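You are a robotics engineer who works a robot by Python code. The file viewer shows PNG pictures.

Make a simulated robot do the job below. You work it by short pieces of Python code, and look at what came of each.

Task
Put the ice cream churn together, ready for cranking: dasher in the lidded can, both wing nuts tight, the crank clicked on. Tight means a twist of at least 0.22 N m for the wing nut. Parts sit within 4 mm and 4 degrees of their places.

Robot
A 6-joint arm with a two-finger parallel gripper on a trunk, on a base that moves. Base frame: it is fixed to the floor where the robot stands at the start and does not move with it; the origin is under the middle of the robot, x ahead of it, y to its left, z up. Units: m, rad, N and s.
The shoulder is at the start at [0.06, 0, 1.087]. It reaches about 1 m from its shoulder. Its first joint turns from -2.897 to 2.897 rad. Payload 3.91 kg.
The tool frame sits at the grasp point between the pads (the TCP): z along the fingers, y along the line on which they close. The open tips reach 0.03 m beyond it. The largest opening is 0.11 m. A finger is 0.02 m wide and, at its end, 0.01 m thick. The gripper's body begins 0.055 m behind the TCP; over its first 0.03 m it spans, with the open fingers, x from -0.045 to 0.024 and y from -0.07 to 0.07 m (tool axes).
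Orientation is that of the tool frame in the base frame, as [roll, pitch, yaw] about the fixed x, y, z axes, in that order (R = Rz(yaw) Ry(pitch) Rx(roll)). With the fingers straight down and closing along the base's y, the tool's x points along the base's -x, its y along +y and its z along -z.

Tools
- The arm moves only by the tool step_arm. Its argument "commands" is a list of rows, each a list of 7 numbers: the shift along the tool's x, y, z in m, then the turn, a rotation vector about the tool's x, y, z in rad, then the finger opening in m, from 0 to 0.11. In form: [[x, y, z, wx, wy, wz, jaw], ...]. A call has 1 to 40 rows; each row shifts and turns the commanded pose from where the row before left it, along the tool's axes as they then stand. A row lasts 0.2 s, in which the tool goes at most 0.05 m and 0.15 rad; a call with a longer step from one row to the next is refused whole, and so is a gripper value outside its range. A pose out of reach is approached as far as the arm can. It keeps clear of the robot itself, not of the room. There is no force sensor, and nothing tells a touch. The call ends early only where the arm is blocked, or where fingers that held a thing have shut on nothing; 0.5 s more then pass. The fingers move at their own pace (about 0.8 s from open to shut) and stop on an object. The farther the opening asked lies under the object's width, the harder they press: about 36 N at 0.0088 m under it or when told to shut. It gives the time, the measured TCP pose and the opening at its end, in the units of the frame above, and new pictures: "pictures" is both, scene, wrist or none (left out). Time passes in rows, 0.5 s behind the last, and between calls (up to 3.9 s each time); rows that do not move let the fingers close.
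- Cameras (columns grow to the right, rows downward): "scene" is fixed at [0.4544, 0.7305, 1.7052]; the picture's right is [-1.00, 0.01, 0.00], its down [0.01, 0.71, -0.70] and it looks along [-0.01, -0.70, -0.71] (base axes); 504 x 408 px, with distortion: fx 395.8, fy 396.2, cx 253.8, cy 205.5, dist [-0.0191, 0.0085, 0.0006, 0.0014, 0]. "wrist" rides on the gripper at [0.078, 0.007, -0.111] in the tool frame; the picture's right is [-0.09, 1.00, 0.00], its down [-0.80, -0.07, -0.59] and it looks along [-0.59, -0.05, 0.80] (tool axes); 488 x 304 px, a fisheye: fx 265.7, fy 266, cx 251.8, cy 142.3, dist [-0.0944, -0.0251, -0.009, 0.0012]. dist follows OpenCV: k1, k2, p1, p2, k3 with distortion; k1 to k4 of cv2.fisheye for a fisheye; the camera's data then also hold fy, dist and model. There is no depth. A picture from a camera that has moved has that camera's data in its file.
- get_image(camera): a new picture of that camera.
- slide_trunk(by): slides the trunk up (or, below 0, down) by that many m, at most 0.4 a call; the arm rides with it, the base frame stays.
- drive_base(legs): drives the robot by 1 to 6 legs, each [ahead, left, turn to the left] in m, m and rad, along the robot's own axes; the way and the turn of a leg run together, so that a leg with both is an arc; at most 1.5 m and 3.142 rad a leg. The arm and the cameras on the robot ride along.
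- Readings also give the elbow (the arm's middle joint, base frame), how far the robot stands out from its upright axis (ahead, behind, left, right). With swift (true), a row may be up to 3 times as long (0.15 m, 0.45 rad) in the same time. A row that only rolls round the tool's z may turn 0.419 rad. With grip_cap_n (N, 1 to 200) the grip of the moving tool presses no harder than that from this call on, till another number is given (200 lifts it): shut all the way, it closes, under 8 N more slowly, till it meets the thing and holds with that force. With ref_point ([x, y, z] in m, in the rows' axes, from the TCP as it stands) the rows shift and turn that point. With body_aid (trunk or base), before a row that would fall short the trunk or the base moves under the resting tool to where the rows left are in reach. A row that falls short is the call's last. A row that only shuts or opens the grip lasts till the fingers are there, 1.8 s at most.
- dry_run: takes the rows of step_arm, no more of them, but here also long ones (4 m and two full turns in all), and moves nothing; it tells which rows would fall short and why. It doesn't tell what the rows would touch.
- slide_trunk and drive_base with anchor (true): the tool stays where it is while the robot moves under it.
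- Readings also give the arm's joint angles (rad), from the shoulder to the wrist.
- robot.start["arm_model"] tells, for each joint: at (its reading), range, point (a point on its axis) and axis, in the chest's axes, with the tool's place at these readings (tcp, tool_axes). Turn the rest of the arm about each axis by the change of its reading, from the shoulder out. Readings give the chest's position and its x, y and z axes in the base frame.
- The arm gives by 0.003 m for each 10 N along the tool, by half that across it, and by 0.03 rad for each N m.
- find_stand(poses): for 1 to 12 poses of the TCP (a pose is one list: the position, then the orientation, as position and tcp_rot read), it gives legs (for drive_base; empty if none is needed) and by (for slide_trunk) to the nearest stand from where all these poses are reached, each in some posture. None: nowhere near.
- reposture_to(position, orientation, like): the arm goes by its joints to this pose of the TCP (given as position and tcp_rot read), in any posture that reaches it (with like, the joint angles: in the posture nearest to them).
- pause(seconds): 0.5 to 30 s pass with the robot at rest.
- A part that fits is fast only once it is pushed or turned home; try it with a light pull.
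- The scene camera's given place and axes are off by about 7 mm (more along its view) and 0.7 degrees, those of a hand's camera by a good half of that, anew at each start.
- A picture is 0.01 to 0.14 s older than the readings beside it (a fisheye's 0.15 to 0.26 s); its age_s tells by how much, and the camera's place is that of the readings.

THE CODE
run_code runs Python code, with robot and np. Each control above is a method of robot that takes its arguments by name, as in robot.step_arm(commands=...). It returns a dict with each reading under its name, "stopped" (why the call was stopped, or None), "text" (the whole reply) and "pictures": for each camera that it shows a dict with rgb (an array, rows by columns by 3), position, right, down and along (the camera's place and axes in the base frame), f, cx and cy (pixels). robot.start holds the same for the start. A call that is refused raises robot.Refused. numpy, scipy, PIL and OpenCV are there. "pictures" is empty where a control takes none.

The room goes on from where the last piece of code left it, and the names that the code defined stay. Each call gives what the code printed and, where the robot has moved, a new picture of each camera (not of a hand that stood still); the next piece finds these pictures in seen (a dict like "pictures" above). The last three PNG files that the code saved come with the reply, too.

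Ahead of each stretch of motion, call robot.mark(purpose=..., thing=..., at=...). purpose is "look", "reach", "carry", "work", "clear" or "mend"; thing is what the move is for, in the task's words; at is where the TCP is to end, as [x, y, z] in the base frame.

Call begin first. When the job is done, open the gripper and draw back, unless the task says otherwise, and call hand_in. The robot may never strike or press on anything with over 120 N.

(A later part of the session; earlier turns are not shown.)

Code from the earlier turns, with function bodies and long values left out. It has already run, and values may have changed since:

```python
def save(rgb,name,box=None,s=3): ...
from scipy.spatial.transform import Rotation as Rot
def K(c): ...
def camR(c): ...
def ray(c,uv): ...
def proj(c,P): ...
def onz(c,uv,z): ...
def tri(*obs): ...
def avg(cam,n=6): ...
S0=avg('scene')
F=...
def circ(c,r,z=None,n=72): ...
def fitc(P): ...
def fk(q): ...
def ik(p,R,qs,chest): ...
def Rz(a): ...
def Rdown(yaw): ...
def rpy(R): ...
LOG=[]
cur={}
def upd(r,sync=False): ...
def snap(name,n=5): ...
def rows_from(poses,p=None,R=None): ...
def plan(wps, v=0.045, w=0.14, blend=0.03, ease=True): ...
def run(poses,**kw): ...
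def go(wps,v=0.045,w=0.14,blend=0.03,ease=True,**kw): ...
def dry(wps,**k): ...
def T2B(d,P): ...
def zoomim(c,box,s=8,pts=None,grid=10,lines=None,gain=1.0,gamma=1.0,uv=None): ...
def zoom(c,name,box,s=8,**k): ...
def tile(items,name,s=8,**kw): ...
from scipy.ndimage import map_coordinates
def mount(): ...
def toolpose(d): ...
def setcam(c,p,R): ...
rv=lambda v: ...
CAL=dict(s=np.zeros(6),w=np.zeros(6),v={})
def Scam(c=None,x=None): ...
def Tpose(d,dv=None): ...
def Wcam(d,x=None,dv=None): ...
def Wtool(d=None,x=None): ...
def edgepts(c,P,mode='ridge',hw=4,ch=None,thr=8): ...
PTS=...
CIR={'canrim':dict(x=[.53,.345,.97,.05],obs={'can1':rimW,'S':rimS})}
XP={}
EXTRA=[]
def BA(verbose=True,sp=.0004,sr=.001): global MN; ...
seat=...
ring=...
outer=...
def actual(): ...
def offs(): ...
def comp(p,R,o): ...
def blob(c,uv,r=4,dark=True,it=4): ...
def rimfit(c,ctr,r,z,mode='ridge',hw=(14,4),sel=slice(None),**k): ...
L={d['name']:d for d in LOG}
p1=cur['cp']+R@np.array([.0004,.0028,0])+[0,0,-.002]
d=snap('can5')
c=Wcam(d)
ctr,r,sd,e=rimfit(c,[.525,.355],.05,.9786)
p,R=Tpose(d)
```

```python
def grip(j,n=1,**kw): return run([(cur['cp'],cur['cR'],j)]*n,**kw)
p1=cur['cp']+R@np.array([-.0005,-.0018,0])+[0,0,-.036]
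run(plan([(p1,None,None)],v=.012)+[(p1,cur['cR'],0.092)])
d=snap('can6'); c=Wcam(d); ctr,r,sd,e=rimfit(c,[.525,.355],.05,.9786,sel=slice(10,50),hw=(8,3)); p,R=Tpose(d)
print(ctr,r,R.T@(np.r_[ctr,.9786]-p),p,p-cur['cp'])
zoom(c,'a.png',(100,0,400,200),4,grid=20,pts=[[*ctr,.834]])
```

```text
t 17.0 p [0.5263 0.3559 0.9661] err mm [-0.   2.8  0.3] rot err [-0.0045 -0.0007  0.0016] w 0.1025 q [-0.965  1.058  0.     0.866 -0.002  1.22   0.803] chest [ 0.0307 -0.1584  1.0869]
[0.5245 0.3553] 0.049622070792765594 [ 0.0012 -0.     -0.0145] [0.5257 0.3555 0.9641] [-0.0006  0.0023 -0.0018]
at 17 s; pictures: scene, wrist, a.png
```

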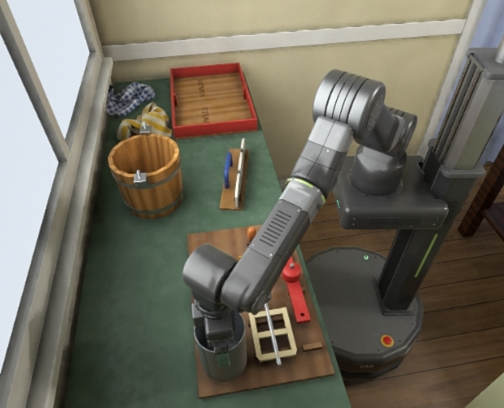

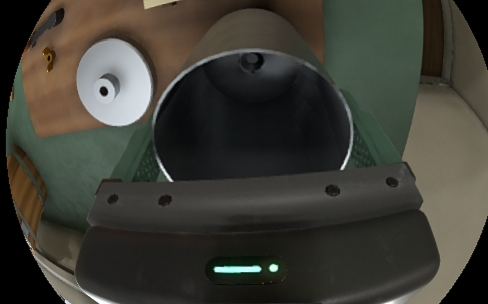

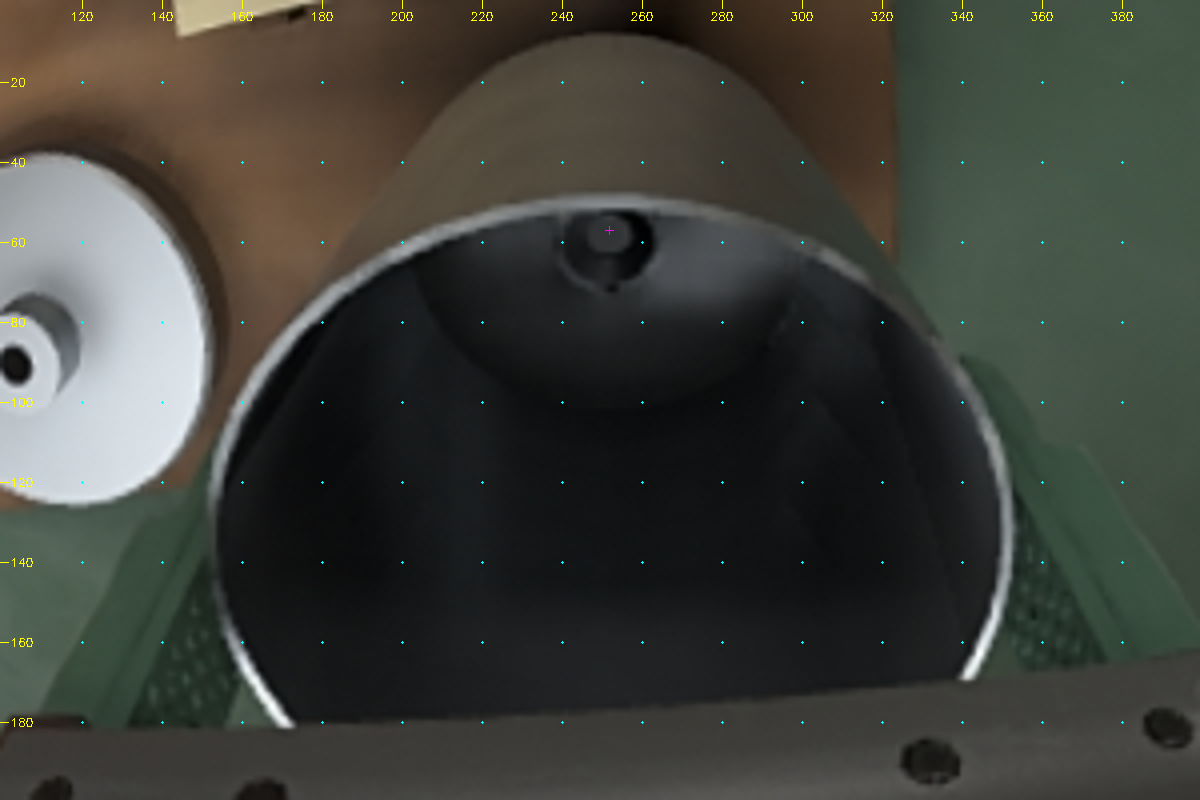

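```python
robot.mark(purpose='carry',thing='can',at=[0.773,-0.176,0.966])
w=[(cur['cp']+[0,0,.09],None,None),([.66,.06,1.195],Rdown(.14),None),([.773,-.176,1.2],Rdown(.12),None),([.773,-.176,1.16],None,None)]
dry(w)
go(w,blend=.04)
d=snap('tub2'); c=Wcam(d); p,R=Tpose(d); print(p,p-cur['cp'])
zoom(c,'a.png',(100,0,400,200),4,grid=20,pts=[XP['studNtop'],XP['studNbase'],[.7878,-.2925,1.008]],lines=[circ([.7722,-.176,1.0],.101)])
```

```text
18 every row is in reach
t 21.7 p [ 0.7729 -0.1731  1.1608] err mm [-0.1  2.9  0.8] rot err [-0.006   0.0033  0.0006] w 0.1025 q [-0.082  0.934  0.     0.543 -0.005  1.667 -0.042] chest [ 0.0321 -0.1612  1.0865]
[ 0.7737 -0.1716  1.1598] [ 0.0007  0.0044 -0.0002]
at 22 s; pictures: scene, wrist, a.png
```

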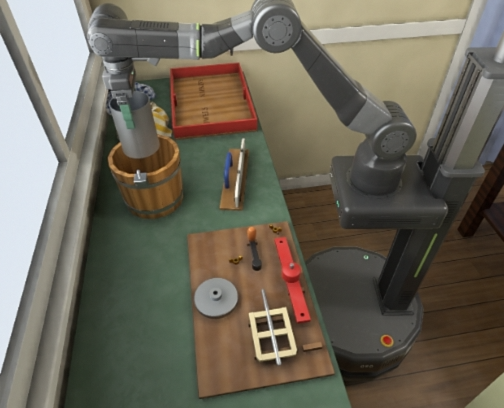

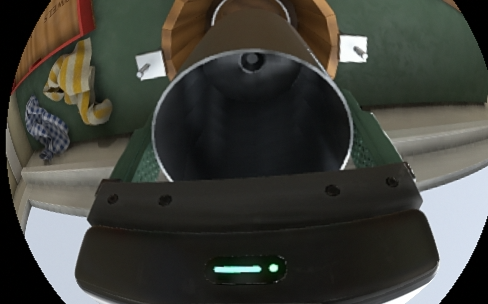

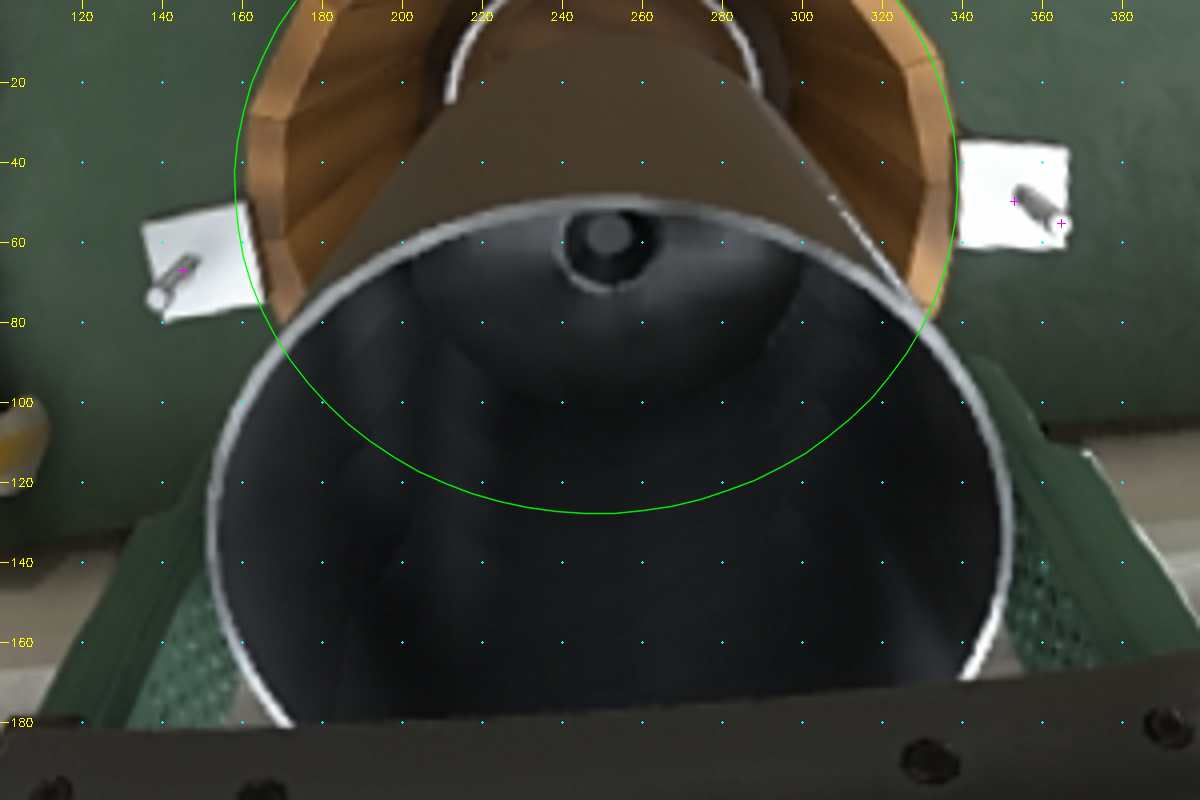

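```python
L={d['name']:d for d in LOG}
tile([(c,(128,42,172,86)),(c,(332,26,376,70))],'a.png',s=15,grid=5,gamma=1.5)
tile([(S0,(132,114,158,140)),(S0,(127,163,153,189))],'b.png',s=24,grid=5)
```

```text
at 22 s; pictures: a.png, b.png
```

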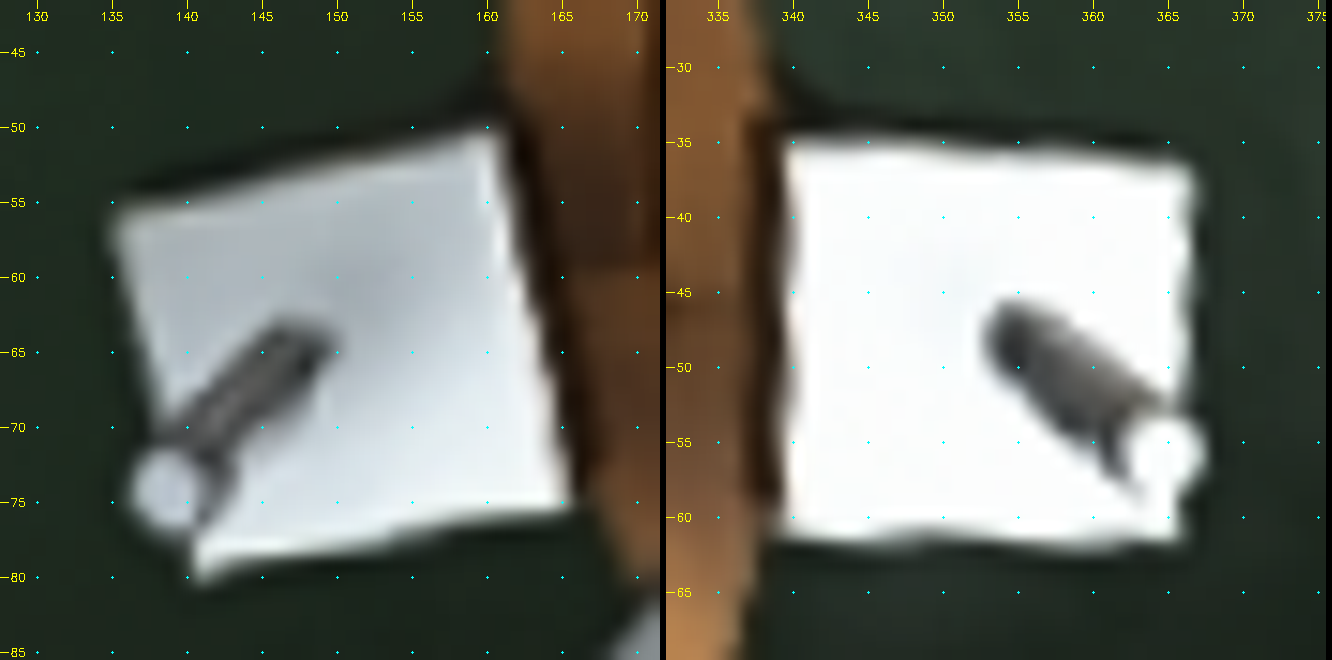

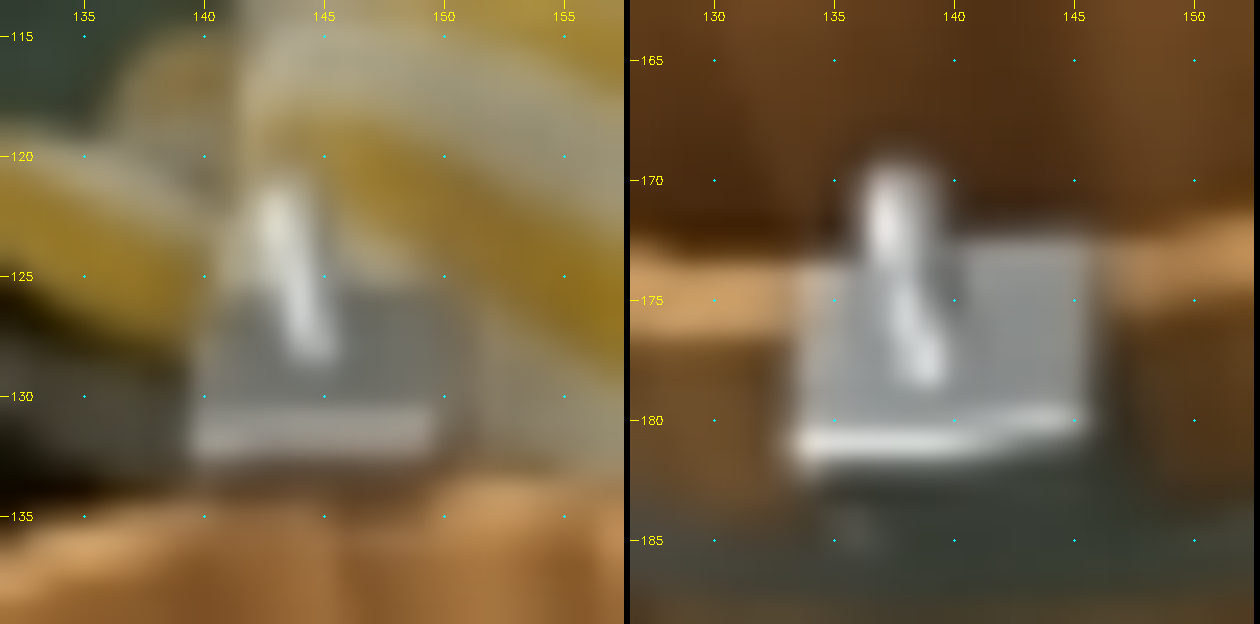

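```python
PTS['studNtop'].update(S=(137.8,170.1),tub2=(364.9,55.7)); PTS['studNbase'].update(S=(139.2,177.6),tub2=(355.5,48.7))
PTS['studFtop']=dict(S=(143.7,121.7),tub2=(138.6,74.2)); PTS['studFbase']=dict(S=(145.0,127.8),tub2=(147.5,65.7))
for v in ('can4','can5','can6'):
    cc=Wcam(L[v])
    for k,r in (('lidhole',7),('nut2',3.5)):
        u=proj(cc,XP[k]); b=blob(cc,u,r); print(v,k,b-u); PTS[k][v]=tuple(b)
EXTRA.append(lambda P,C:np.r_[(P['studNtop']-P['studNbase'])[:2],(P['studFtop']-P['studFbase'])[:2],(P['studNtop']-P['studFtop'])[2],(P['studNbase']-P['studFbase'])[2],P['boardA'][2]-P['boardB'][2],P['nut1'][2]-P['nut2'][2]]/.0002)
CIR['seat']=dict(x=[.772,-.176,.832,.054],obs={'tub1':seat}); CIR['ring']=dict(x=[.772,-.176,.852,.062],obs={'tub1':ring})
CIR['tubrim']=dict(x=[.772,-.176,1.0,.101],obs={'tub1':outer[:7]})
EXTRA.append(lambda P,C:np.concatenate([C[k][:2]-(P['studNbase']+P['studFbase'])[:2]/2 for k in('seat','ring','tubrim')])/.0002)
BA(sp=.0006,sr=.001); print(CAL['v'])
```

```text
can4 lidhole [ 0.9336 -0.2397]
can4 nut2 [ 0.2824 -0.0944]
can5 lidhole [ 1.1447 -0.5189]
can5 nut2 [ 0.4332 -0.5109]
can6 lidhole [ 1.0653 -0.1247]
can6 nut2 [0.1039 0.2644]
can1 {'studNbase': (-0.8, 0.1)} rms 0.25
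can3 {} rms 0.18
can4 {} rms 0.09
can5 {} rms 0.15
can6 {} rms 0.12
driven {} rms 0.18
start {} rms 0.12
tub1 {} rms 0.17
tub2 {} rms 0.18
S {'studFtop': (-0.3, -0.9)} rms 0.27
TW [[0.9, -0.6], [0.8, 0.7], [-0.4, -0.1], [-0.4, 0.6]]
TS [[-0.3, -0.0], [0.1, -0.5], [0.2, -0.4], [0.2, -0.2], [-0.0, 0.3], [0.4, 0.2]]
canrim can1 mean -0.05 sd 0.18
canrim S mean 0.04 sd 0.12
canrim3 can3 mean 0.03 sd 0.12
lid can1 mean -0.02 sd 0.15
lid can3 mean 0.02 sd 0.21
seat tub1 mean -0.01 sd 0.25
ring tub1 mean -0.0 sd 0.17
tubrim tub1 mean 0.01 sd 0.26
scene [ 0.002   0.0015  0.0014  0.0014 -0.0042  0.0009] [0.0022 0.0013 0.0028 0.0023 0.0024 0.0011]
wrist [ 0.0019 -0.0001 -0.0036 -0.0052  0.001   0.0004] [0.0006 0.0004 0.0007 0.0014 0.0023 0.001 ] [ 0.0779  0.0064 -0.1107]
boardA [ 0.3539 -0.0653  0.8287] [0.9 1.3 1. ]
boardB [ 0.6488 -0.0152  0.8288] [0.9 0.9 1. ]
hole1 [0.3795 0.0292 0.8469] [0.9 1.2 1.3]
hole2 [0.342  0.2586 0.8549] [1.  1.3 1.8]
lidhole [0.5517 0.2003 0.8594] [0.7 0.8 1.2]
nut2 [0.505  0.0866 0.8391] [0.7 1.2 1.2]
nut1 [ 0.3929 -0.025   0.8391] [0.9 1.2 1.2]
crankhub [0.4478 0.1012 0.8508] [0.8 1.2 1.5]
dc2 [0.4695 0.2538 0.8573] [0.8 0.9 1.8]
studNtop [ 0.7576 -0.0597  1.0351] [0.7 0.8 1. ]
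studNbase [ 0.7577 -0.0598  1.0089] [0.7 0.8 1.1]
studFtop [ 0.7857 -0.29    1.0351] [0.7 0.9 1. ]
studFbase [ 0.7858 -0.29    1.0089] [0.7 0.9 1.1]
canrim [0.5277 0.3482 0.9779 0.0501] [0.7 0.6 1.  0.2]
canrim3 [0.5253 0.3548 0.9779 0.0501] [0.7 0.6 1.  0.2]
lid [0.5507 0.2016 0.8487 0.0526] [2.7 3.2 7.1 1.2]
seat [ 0.7717 -0.1749  0.8312  0.0539] [0.7 0.7 2.7 0.4]
ring [ 0.7718 -0.175   0.8515  0.0621] [0.7 0.7 2.5 0.4]
tubrim [ 0.7717 -0.1749  0.9977  0.1022] [0.7 0.7 1.6 0.5]
{'can1': array([-0.0019,  0.0008, -0.0002,  0.0005,  0.0004, -0.0005]), 'can3': array([ 0.0006,  0.0006, -0.0007,  0.0005, -0.0002,  0.0002]), 'can4': array([ 0.    , -0.0004,  0.0003, -0.0003, -0.    , -0.    ]), 'can5': array([ 0.0003, -0.0006,  0.0005, -0.0006, -0.0001,  0.0002]), 'can6': array([-0.0001, -0.0005,  0.0004, -0.0004,  0.    , -0.0001]), 'driven': array([-0.0001,  0.0003, -0.0001,  0.0004,  0.0003,  0.0006]), 'start': array([-0.    , -0.0001,  0.0003,  0.    , -0.0002, -0.0002]), 'tub1': array([ 0.0003,  0.0006, -0.0005,  0.0001, -0.0002, -0.    ]), 'tub2': array([ 0.0001, -0.0007, -0.0001, -0.0003,  0.    , -0.0001])}
at 22 s; pictures: none, as the robot has not moved
```

```python
p6,R6=Tpose(L['can6']); canfoot=R6.T@(np.array([.5245,.3549,.8288])-p6); print(canfoot)
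def aim(Pt,target,Rt,o=None):
    o=offs() if o is None else o
    return comp(np.array(target)-Rt@np.array(Pt),Rt,o)
Rt=Rz(-.04)@R6
p1,R1=aim(canfoot,[.7717,-.1745,.87],Rt); 
run(plan([(p1,R1,None)],v=.035)+[(p1+[0,0,-z],R1,cur['jaw']) for z in(.01,.018,.024)])
d=snap('tub3'); c=Wcam(d); p,R=Tpose(d); print(p,p-cur['cp'],p+R@canfoot)
zoom(c,'a.png',(40,0,460,200),3,grid=20,pts=[XP[k] for k in XP if 'stud' in k],lines=[circ(CIR['ring']['x'][:3],.0621)])
```

```text
[0.0012 0.0009 0.1356]
t 23.8 p [ 0.7714 -0.1768  0.9814] err mm [-0.7  2.  -0.4] rot err [ 0.0044 -0.0021  0.0003] w 0.1025 q [-0.072  1.049  0.     0.826  0.003  1.26  -0.052] chest [ 0.0323 -0.1613  1.0865]
[ 0.7717 -0.1761  0.9827] [-0.0004  0.0027  0.0009] [ 0.7712 -0.1748  0.8471]
at 24 s; pictures: scene, wrist, a.png
```

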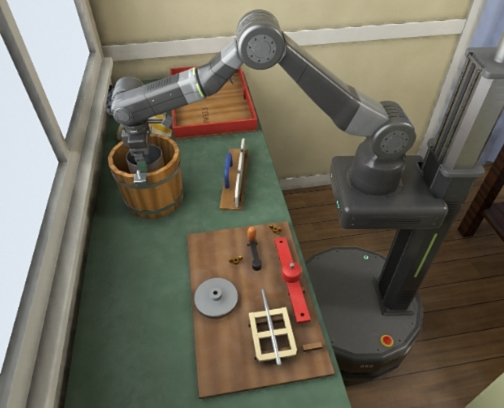

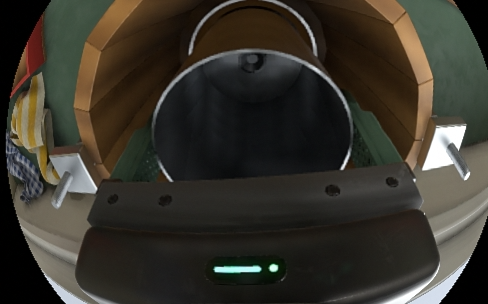

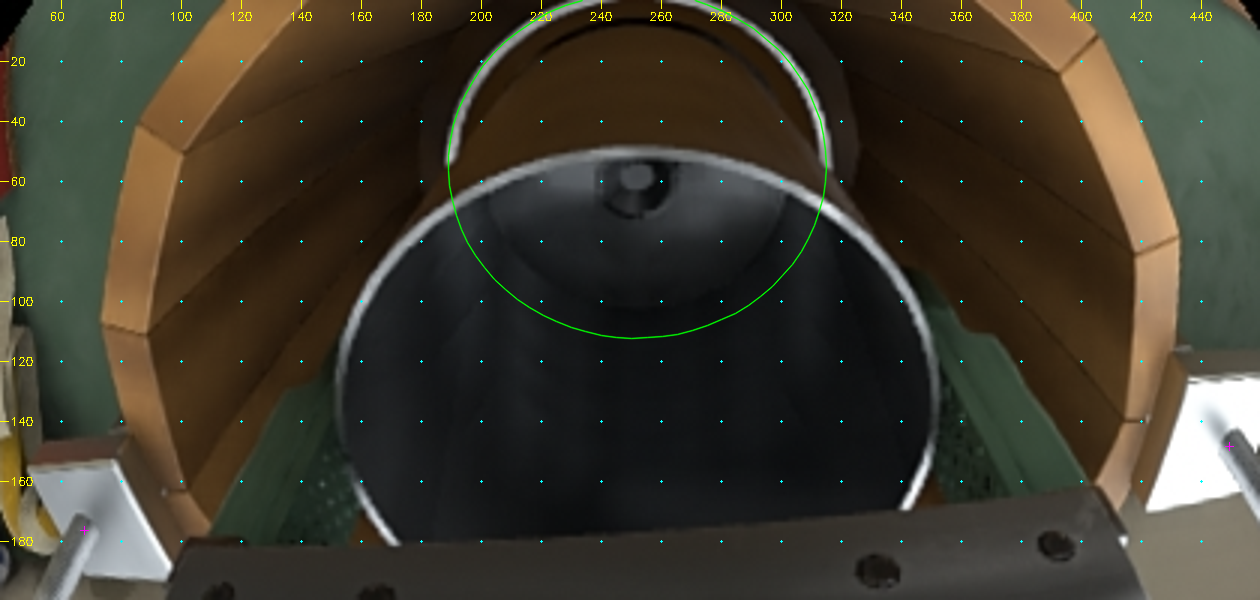

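```python
def down(zs,dxy=(0,0),**kw): 
    p0=cur['cp'].copy(); return run([(p0+[dxy[0],dxy[1],-z],cur['cR'],cur['jaw']) for z in zs],**kw)
down([.006,.012,.016,.019],(.0004,0))
d=snap('tub4'); c=Wcam(d); p,R=Tpose(d); print(p,p-cur['cp'],p+R@canfoot)
zoom(c,'a.png',(40,0,480,220),3,grid=20,pts=[XP[k] for k in XP if 'stud' in k],lines=[circ(CIR['ring']['x'][:3],.0621)])
```

```text
t 24.7 p [ 0.7737 -0.1762  0.9692] err mm [1.2 2.6 6.4] rot err [-0.0034  0.002  -0.0017] w 0.1025 q [-0.075  1.07   0.     0.827 -0.003  1.241 -0.047] chest [ 0.0303 -0.1614  1.0867]
[ 0.7725 -0.1755  0.9695] [0.     0.0033 0.0067] [ 0.7716 -0.1753  0.8339]
at 25 s; pictures: scene, wrist, a.png
```

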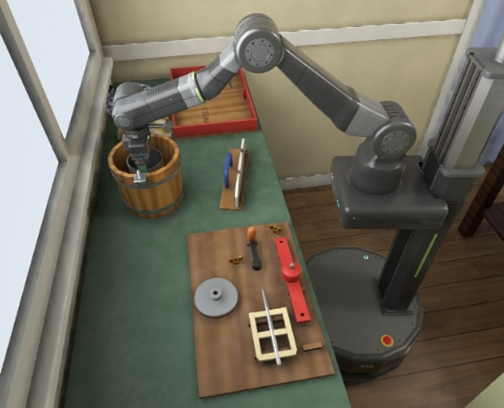

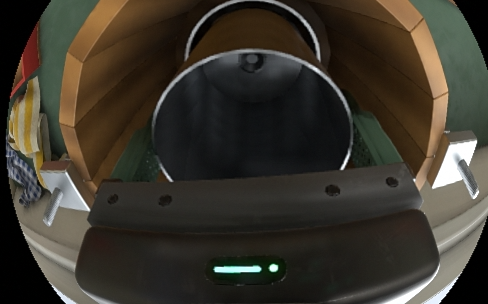

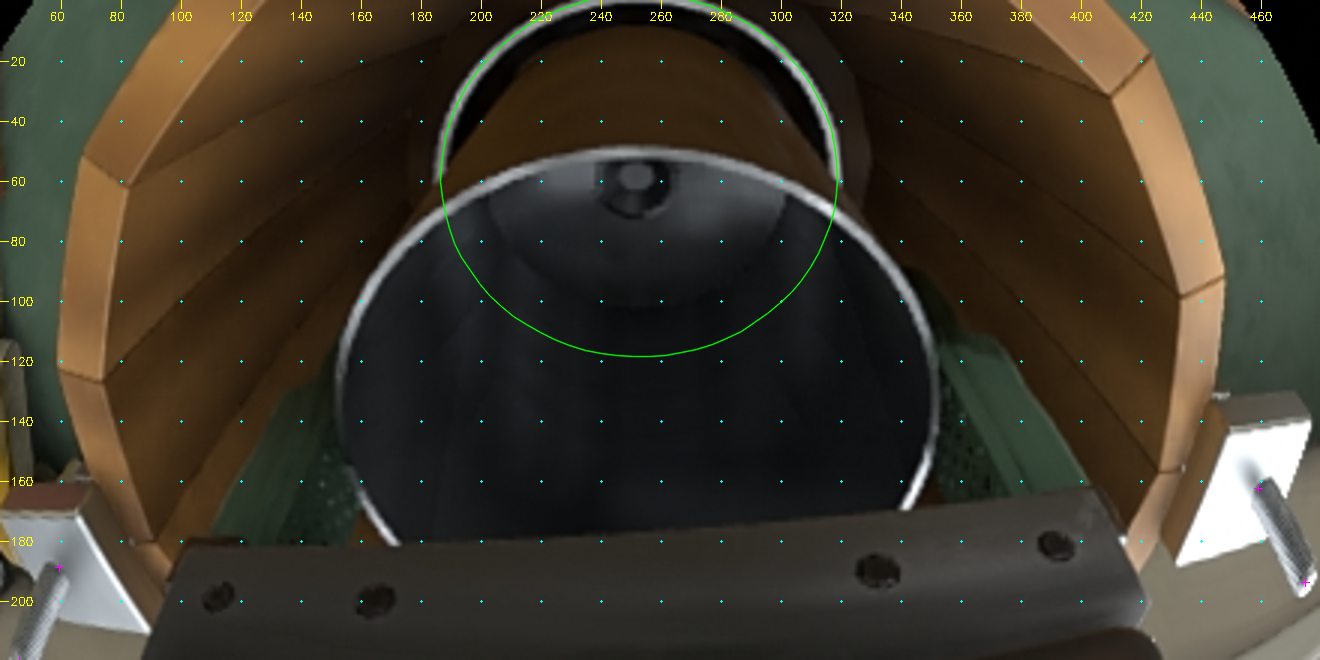

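```python
L={d['name']:d for d in LOG}; Sc=Scam(); Ws=Wcam(L['start'])
for k in ('dashtop','dc1','dc2','stub','crankknob'): print(k,*tri((Sc,F[k][0]),(Ws,F[k][1])))
for z in(.853,.856): 
    a,b=onz(Sc,(262.2,289.0),z),onz(Sc,(278.7,364.0),z); print(a,b,np.linalg.norm(a-b),np.arctan2(*(b-a)[1::-1]))
print('cam',proj(Sc,Ws['position']))
def ony(c,uv,y):
    dd=ray(c,uv); return c['position']+dd*(y-c['position'][1])/dd[1]
p,R=Tpose(L['start'])
for uv in[(368,5.5),(373.3,11),(379,5),(323,30),(323,14)]: print(uv,R.T@(ony(Sc,uv,p[1]+.02)-p))
def Rpick(al,az):
    e=np.array([np.cos(az),np.sin(az),0]); z=e*np.sin(al)-np.array([0,0,np.cos(al)]); x=-e*np.cos(al)-np.array([0,0,np.sin(al)]); return np.c_[x,np.cross(z,x),z]
def Rplace(al,az):
    e=np.array([np.cos(az),np.sin(az),0]); z=e*np.cos(al)-np.array([0,0,np.sin(al)]); x=e*np.sin(al)+np.array([0,0,np.cos(al)]); return np.c_[x,np.cross(z,x),z]
al=np.radians(38); ch=cur['chest']
Rp=Rpick(al,1.737); q,e=ik(np.array([.43,.219,.853])-.02*Rp[:,2],Rp,[-.8,.8,0,1.8,-.8,.9,-.5],ch); print(q,e)
for az in(-60,-45,-30,-20):
    Rq=Rplace(al,np.radians(az))
    for z in(1.2,.99):
        q,e=ik(np.array([.772,-.175,z])-.02*Rq[:,2],Rq,[-.2,.8,0,1.2,1.2,.6,-2.5],ch); print(az,z,q,round(e,4))
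```

```text
dashtop [0.4351 0.186  0.8529] [array([-0.2, -0.1]), array([ 0. , -0.1])]
dc1 [0.3772 0.2377 0.8523] [array([0.8, 0.2]), array([-0.1,  0.5])]
dc2 [0.4688 0.2538 0.8574] [array([0., 0.]), array([-0.,  0.])]
stub [0.3611 0.1431 0.8966] [array([0., 0.]), array([-0.,  0.])]
crankknob [0.4621 0.0225 0.895 ] [array([-0.2, -0.1]), array([ 0.1, -0.2])]
[0.4347 0.1872 0.853 ] [0.4033 0.3768 0.853 ] 0.19223590670851584 1.7351882314518368
[0.4348 0.1891 0.856 ] [0.4034 0.378  0.856 ] 0.1915603041163673 1.735188231451837
cam [370.2496   8.4284]
(368, 5.5) [ 0.0681  0.0202 -0.1268]
(373.3, 11) [ 0.0856  0.0201 -0.1124]
(379, 5) [ 0.0979  0.0202 -0.1279]
(323, 30) [-0.0467  0.0201 -0.0615]
(323, 14) [-0.0519  0.0202 -0.1052]
[-0.648   0.9224  0.      1.5902  1.1692  0.6355 -2.0698] 8.525401489803203e-14
-60 1.2 [-0.2911  0.7607  0.      1.083  -0.9528  1.2226 -1.4899] 0.0
-60 0.99 [-0.2716  0.9975  0.      1.3056 -1.1657  0.9783 -1.0503] 0.0
-45 1.2 [-0.2583  0.6641  0.      1.2518 -0.9908  0.95   -1.6011] 0.0
-45 0.99 [-0.2129  0.9268  0.      1.4755 -1.4213  0.7331 -1.0073] 0.0
-30 1.2 [-0.2052  0.5898  0.      1.3728 -0.9888  0.6782 -1.7689] 0.0
-30 0.99 [-0.1103  0.8736  0.      1.5927 -1.8037  0.4995 -0.8809] 0.0
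-20 1.2 [-0.1645  0.5546  0.      1.4208 -0.9171  0.5084 -1.9555] 0.0
-20 0.99 [-0.0165  0.8484  0.      1.6235 -2.1767  0.3489 -0.7031] 0.0
at 25 s; pictures: none, as the robot has not moved
```

```python
robot.mark(purpose='clear',thing='can',at=[0.772,-0.175,1.075])
p0=cur['cp']+[0,0,.005]; R_=cur['cR']
run([(p0,R_,cur['jaw']),(p0,R_,.11)]+[(p0+[0,0,z],R_,.11) for z in(.012,.035,.065,.092,.108)])
d=snap('tub5'); c=Wcam(d); p,R=Tpose(d); print(p,p-cur['cp'])
ctr,r,sd,e=rimfit(c,[.7717,-.175],.05,.983,hw=(8,3)); print(ctr,r,sd)
CIR['canT']=dict(x=[*ctr,.983,r],obs={'tub5':e})
zoom(c,'a.png',(60,0,440,180),3.5,grid=20,pts=[XP[k] for k in XP if 'stud' in k]+[[*ctr,.838]])
```

```text
t 27.3 p [ 0.7725 -0.1756  1.075 ] err mm [ 0.   3.2 -0.8] rot err [-0.0034  0.002   0.0003] w 0.1102 q [-0.077  0.967  0.     0.716 -0.003  1.456 -0.047] chest [ 0.0308 -0.1617  1.0864]
[ 0.7727 -0.1749  1.0776] [0.0002 0.004  0.0018]
[ 0.7722 -0.1753] 0.04989894898858591 0.00010861948082313802
at 27 s; pictures: scene, wrist, a.png
```

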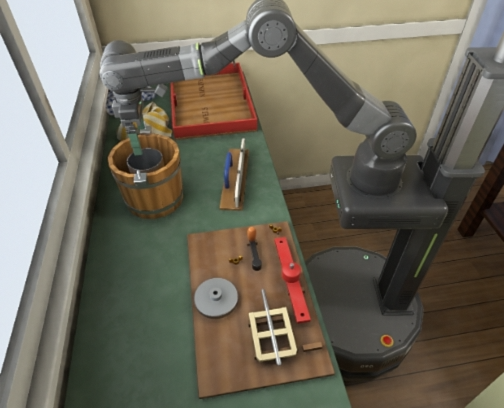

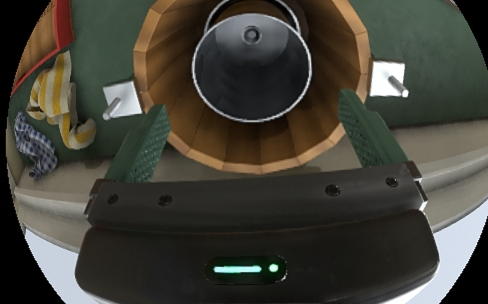

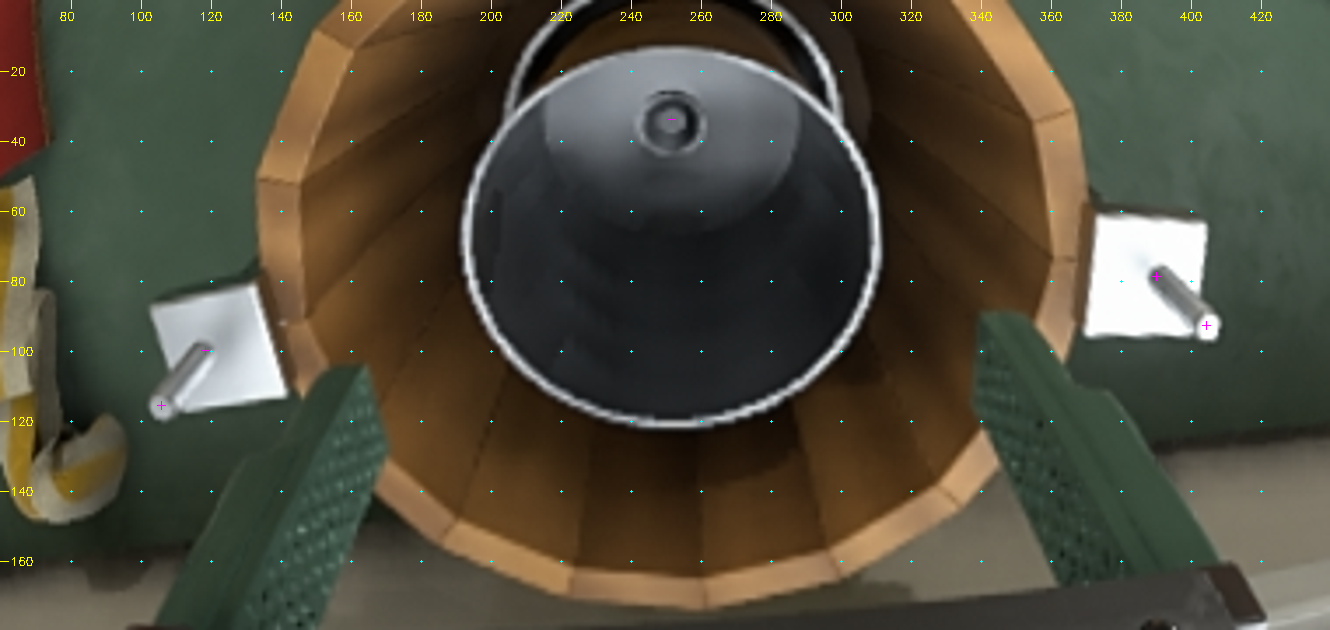

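```python
Rp=Rpick(al,1.735); G=np.array([.4297,.219,.853]); T=G-.02*Rp[:,2]
robot.mark(purpose='reach',thing='dasher',at=T.round(4).tolist())
def slerp(A,B,a): return A@rv(a*Rot.from_matrix(A.T@B).as_rotvec())
w=[([.62,-.04,1.08],slerp(cur['cR'],Rp,.4),.045),(T+[0,-.003-.005,.055],Rp,.045)]
dry(w); go(w,blend=.08)
d=snap('da1'); c=Wcam(d); p,R=Tpose(d); print(p,p-cur['cp'])
zoom(c,'a.png',(60,0,440,185),3.5,grid=20,pts=[G,[.4351,.186,.853],[.4033,.3768,.853],XP['dc2'],XP['hole2'],XP['lidhole']])
```

```text
14 every row is in reach
t 30.9 p [0.4317 0.2012 0.9228] err mm [-0.   2.3 -1. ] rot err [-0.006   0.0043 -0.0044] w 0.0452 q [-0.656  0.789  0.     1.62   1.044  0.675 -1.901] chest [ 0.0302 -0.16    1.0874]
[0.4324 0.1997 0.9243] [0.0007 0.0008 0.0006]
at 31 s; pictures: scene, wrist, a.png
```

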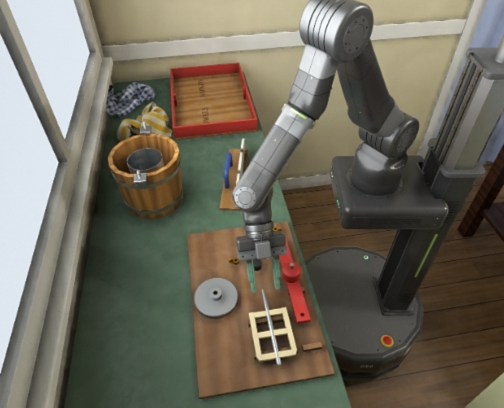

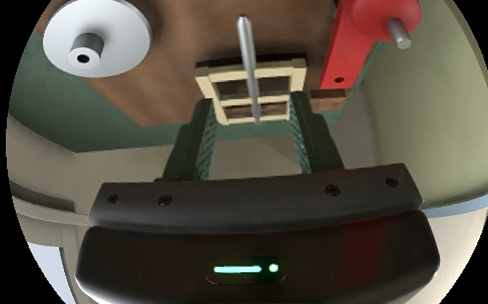

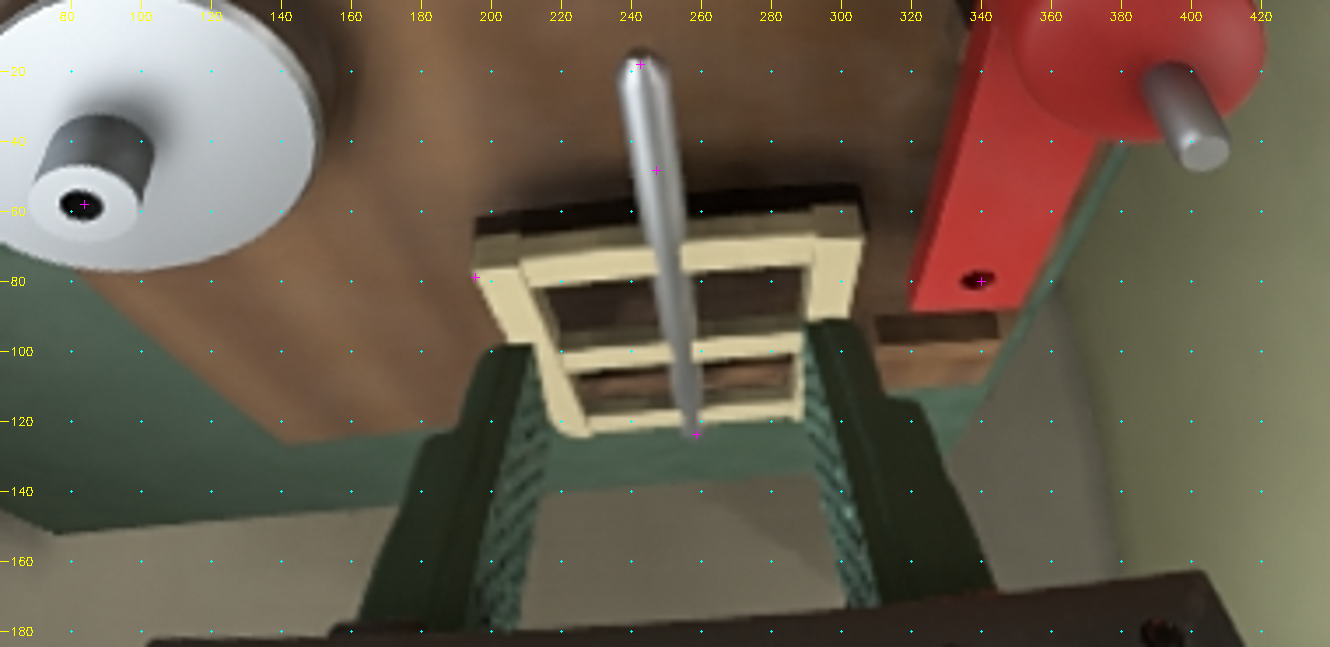

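```python
L={d['name']:d for d in LOG}
tile([(c,(228,5,262,40)),(c,(188,58,222,93)),(c,(285,50,319,85)),(c,(245,105,279,135))],'a.png',s=10,grid=5)
c5=Wcam(L['tub5'])
tile([(c5,(96,76,146,126)),(c5,(364,52,414,102))],'b.png',s=13,grid=5,gamma=1.5)
tile([(S0,(243,283,293,323)),(S0,(252,338,302,372))],'c.png',s=13,grid=5)
```

```text
at 31 s; pictures: a.png, b.png, c.png
```

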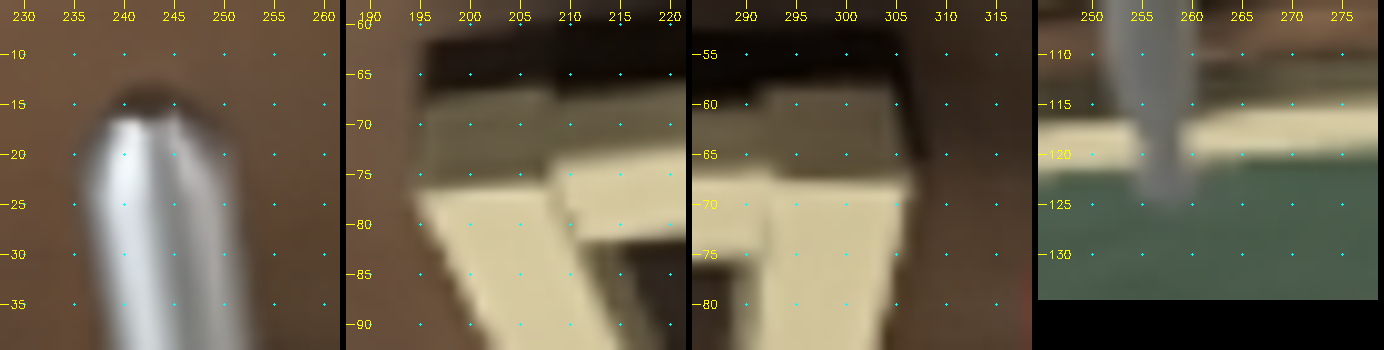

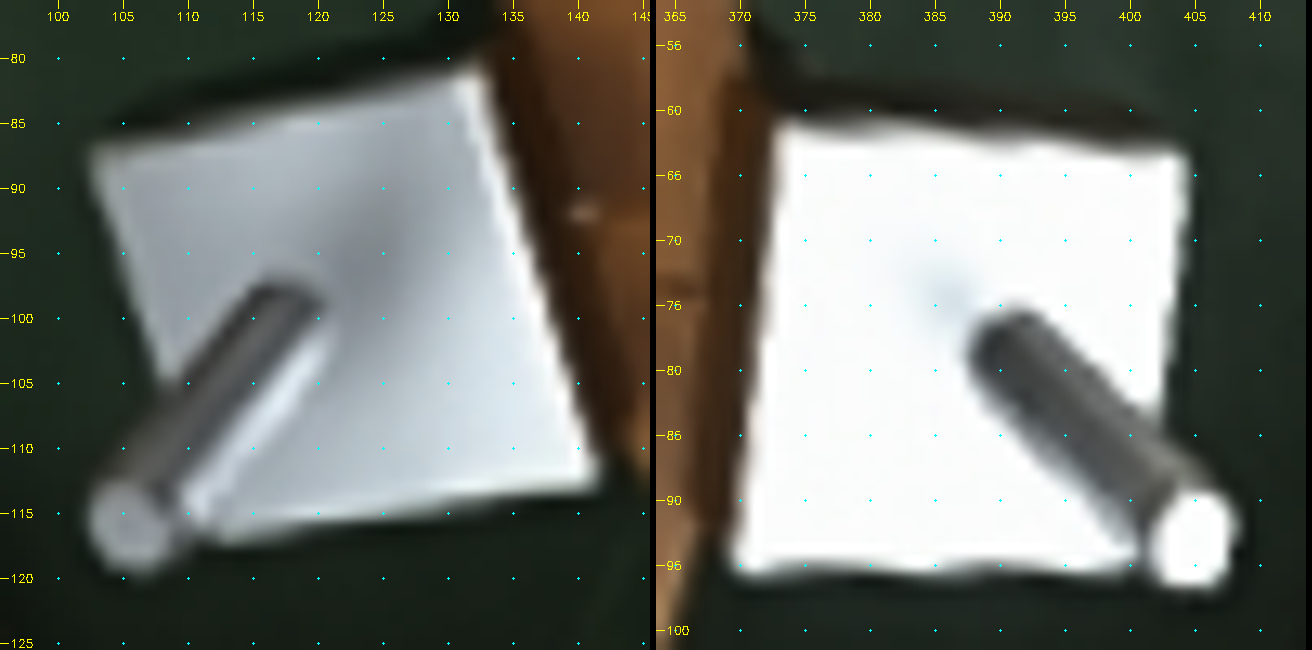

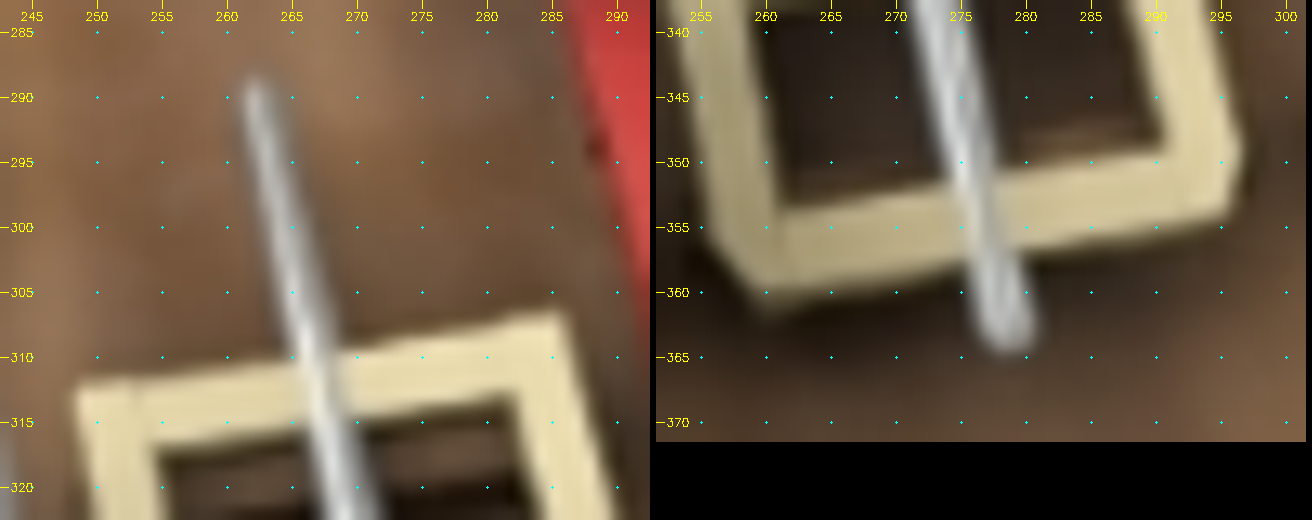

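```python
PTS['studFtop']['tub5']=(105.7,116.0); PTS['studNtop']['tub5']=(404.8,93.0); PTS['studFbase']['tub5']=(117.7,100.8); PTS['studNbase']['tub5']=(391.0,79.2)
PTS['studFtop'].pop('S'); PTS['studNbase'].pop('can1')
PTS['dc2']['da1']=(194.5,76.6); PTS['dc2']['S']=(248.3,312.3)
PTS['dc1']=dict(S=(285.8,306.6),da1=(306.5,67.4))
PTS['dashtop']=dict(S=(262.2,288.7),da1=(242.3,14.7))
PTS['dashbot']=dict(S=(278.8,363.6),da1=(257.5,122.5))
PTS['hole2']['da1']=tuple(blob(c,(339,79.5),7)); PTS['lidhole']['da1']=tuple(blob(c,(83,58.3),10))
PTS['stub']=dict(S=(291.4,264.0),start=(468.5,105.2),da1=(403.7,42.7))
print(PTS['hole2']['da1'],PTS['lidhole']['da1'])
EXTRA.append(lambda P,C:np.r_[(C['canT'][3]-C['canrim'][3])/.00005])
BA(sp=.0006,sr=.001); print(CAL['v'])
```

```text
(np.float64(338.667968454129), np.float64(79.58022305719605)) (np.float64(82.74932680545709), np.float64(58.32689617741014))
can1 {} rms 0.14
can3 {} rms 0.18
can4 {} rms 0.09
can5 {} rms 0.15
can6 {} rms 0.13
da1 {} rms 0.08
driven {} rms 0.18
start {} rms 0.14
tub1 {} rms 0.16
tub2 {} rms 0.24
tub5 {} rms 0.12
S {} rms 0.19
TW [[0.8, -0.8], [0.6, 0.5], [-0.4, -0.3], [-0.5, 0.5]]
TS [[-0.4, -0.1], [0.0, -0.6], [0.1, -0.4], [0.3, -0.2], [-0.0, 0.3], [0.3, 0.1]]
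canrim can1 mean -0.05 sd 0.18
canrim S mean 0.03 sd 0.11
canrim3 can3 mean 0.03 sd 0.12
lid can1 mean -0.02 sd 0.15
lid can3 mean 0.01 sd 0.21
seat tub1 mean -0.01 sd 0.25
ring tub1 mean -0.0 sd 0.17
tubrim tub1 mean 0.01 sd 0.26
canT tub5 mean 0.0 sd 0.11
scene [ 0.0022  0.0015  0.0009  0.0014 -0.0047  0.0005] [0.0021 0.0012 0.0026 0.0022 0.0022 0.0011]
wrist [ 0.0018 -0.0003 -0.0031 -0.0055  0.0005  0.    ] [0.0005 0.0004 0.0005 0.0012 0.002  0.001 ] [ 0.0779  0.0065 -0.1112]
boardA [ 0.3542 -0.0653  0.8283] [0.8 1.1 0.9]
boardB [ 0.6492 -0.015   0.8284] [0.7 0.8 0.9]
hole1 [0.3798 0.0294 0.8464] [0.8 1.1 1.1]
hole2 [0.3427 0.259  0.8544] [0.7 0.8 0.8]
lidhole [0.552  0.2006 0.8594] [0.5 0.5 0.7]
nut2 [0.5055 0.0867 0.8387] [0.6 1.1 1.1]
nut1 [ 0.3932 -0.0248  0.8387] [0.8 1.1 1.1]
crankhub [0.4482 0.1013 0.8503] [0.7 1.  1.3]
dc2 [0.4699 0.2534 0.8554] [0.5 0.6 0.7]
studNtop [ 0.7576 -0.0597  1.0353] [0.5 0.6 0.9]
studNbase [ 0.7577 -0.0598  1.0098] [0.5 0.6 0.9]
studFtop [ 0.786  -0.2896  1.0353] [0.6 0.7 0.9]
studFbase [ 0.786  -0.2897  1.0098] [0.6 0.7 1. ]
dc1 [0.3802 0.2394 0.8558] [0.6 0.9 0.8]
dashtop [0.4349 0.1853 0.8508] [0.5 0.8 0.9]
dashbot [0.404  0.3758 0.852 ] [0.7 1.  0.9]
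stub [0.3612 0.143  0.8962] [0.7 0.7 0.7]
canrim [0.528  0.3482 0.9775 0.0501] [0.6 0.6 0.9 0.2]
canrim3 [0.5256 0.3547 0.9775 0.0502] [0.6 0.6 0.9 0.2]
lid [0.5508 0.2021 0.849  0.0525] [2.6 3.1 7.  1.2]
seat [ 0.7719 -0.1747  0.8317  0.0538] [0.6 0.5 2.5 0.4]
ring [ 0.7719 -0.1748  0.852   0.062 ] [0.6 0.5 2.4 0.4]
tubrim [ 0.7719 -0.1747  0.9977  0.1021] [0.6 0.5 1.5 0.5]
canT [ 0.7728 -0.1754  0.9812  0.0501] [0.7 0.5 1.2 0.2]
{'can1': array([-0.0017,  0.0008, -0.0002,  0.0005,  0.0006, -0.0004]), 'can3': array([ 0.0007,  0.0006, -0.0007,  0.0005, -0.0002,  0.0002]), 'can4': array([ 0.0001, -0.0004,  0.0003, -0.0003, -0.0001,  0.    ]), 'can5': array([ 0.0003, -0.0006,  0.0005, -0.0006, -0.0001,  0.0002]), 'can6': array([-0.    , -0.0005,  0.0004, -0.0004,  0.    , -0.0001]), 'da1': array([-0.0003, -0.    ,  0.    ,  0.0001,  0.0001,  0.0002]), 'driven': array([-0.0001,  0.0003, -0.0001,  0.0004,  0.0003,  0.0004]), 'start': array([-0.    , -0.0001,  0.0002, -0.0002, -0.0002, -0.0004]), 'tub1': array([ 0.0004,  0.0007, -0.0004,  0.0002, -0.0002, -0.0001]), 'tub2': array([ 0.0001, -0.0006,  0.0002, -0.0003, -0.    ,  0.0001]), 'tub5': array([-0.0001, -0.0001, -0.0003,  0.    ,  0.    , -0.0002])}
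at 31 s; pictures: none, as the robot has not moved
```

```python
dtop=np.array([.4349,.1853,.8515]); dbot=np.array([.404,.3758,.8515]); de=(dbot-dtop)/np.linalg.norm(dbot-dtop)
G=dtop+.032*de; Rp=Rpick(al,np.arctan2(de[1],de[0]))
o=offs(); o=(o[0],np.eye(3))
p1,R1=aim([0,0,.019],G,Rp,o)
go([(p1+[0,0,.02],R1,.04),(p1,R1,.04)],v=.018,blend=.01)
d=snap('da2'); c=Wcam(d); p,R=Tpose(d); print(p,p-cur['cp'],R.T@(G-p),R.T@de)
zoom(c,'a.png',(60,0,440,185),3.5,grid=20,pts=[G,dtop,dbot,XP['dc2'],XP['dc1'],XP['hole2']])
```

```text
t 32.4 p [0.4314 0.205  0.8661] err mm [ 0.5  0.8 -0.1] rot err [-0.0042 -0.0002  0.0004] w 0.0403 q [-0.648  0.925  0.     1.593  1.175  0.63  -2.077] chest [ 0.0303 -0.1599  1.0874]
[0.4316 0.2057 0.8657] [ 0.0007  0.0015 -0.0005] [-0.0002 -0.0001  0.0182] [-0.7906 -0.0028  0.6123]
at 32 s; pictures: scene, wrist, a.png
```

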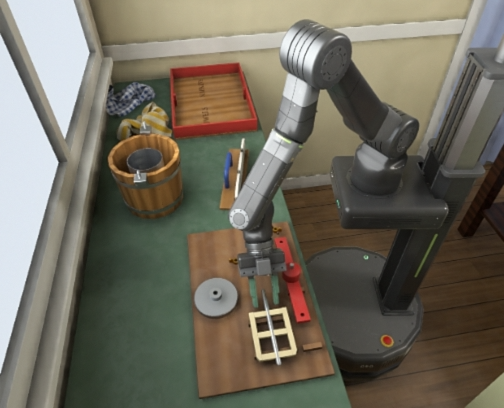

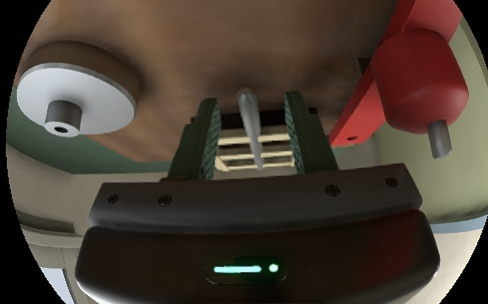

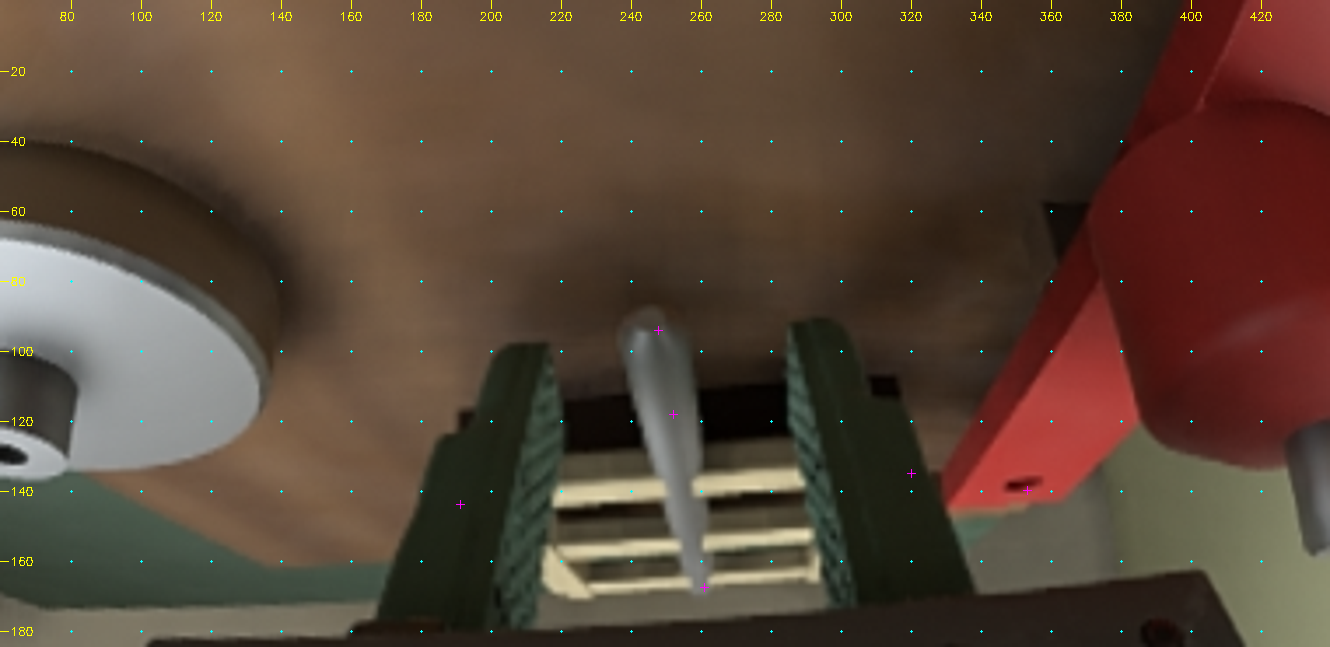

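```python
Gt=R.T@(G-p); det=R.T@de
grip(0.0)
d=snap('da3')
robot.mark(purpose='carry',thing='dasher',at=[0.76,-0.165,1.01])
go([(cur['cp']+[0,0,.08],None,None)],v=.03)
d=snap('da4'); L={d['name']:d for d in LOG}
tp=[Gt-.032*det,Gt+.161*det]
tile([(Wtool(L['da3']),(180,70,330,185),dict(pts=tp)),(Wtool(L['da4']),(180,70,330,185),dict(pts=tp))],'a.png',s=4.5)
```

```text
t 33.3 p [0.4314 0.205  0.866 ] err mm [ 0.5  0.8 -0.2] rot err [-0.0045  0.0013 -0.0004] w 0.009 q [-0.649  0.925  0.     1.593  1.173  0.63  -2.073] chest [ 0.0304 -0.1599  1.0874]
t 34.6 p [0.4311 0.2071 0.9445] err mm [ 0.2  2.9 -1.7] rot err [-0.0076  0.0016  0.0022] w 0.009 q [-0.672  0.744  0.     1.616  0.995  0.691 -1.829] chest [ 0.0302 -0.1599  1.0874]
at 35 s; pictures: scene, wrist, a.png
```

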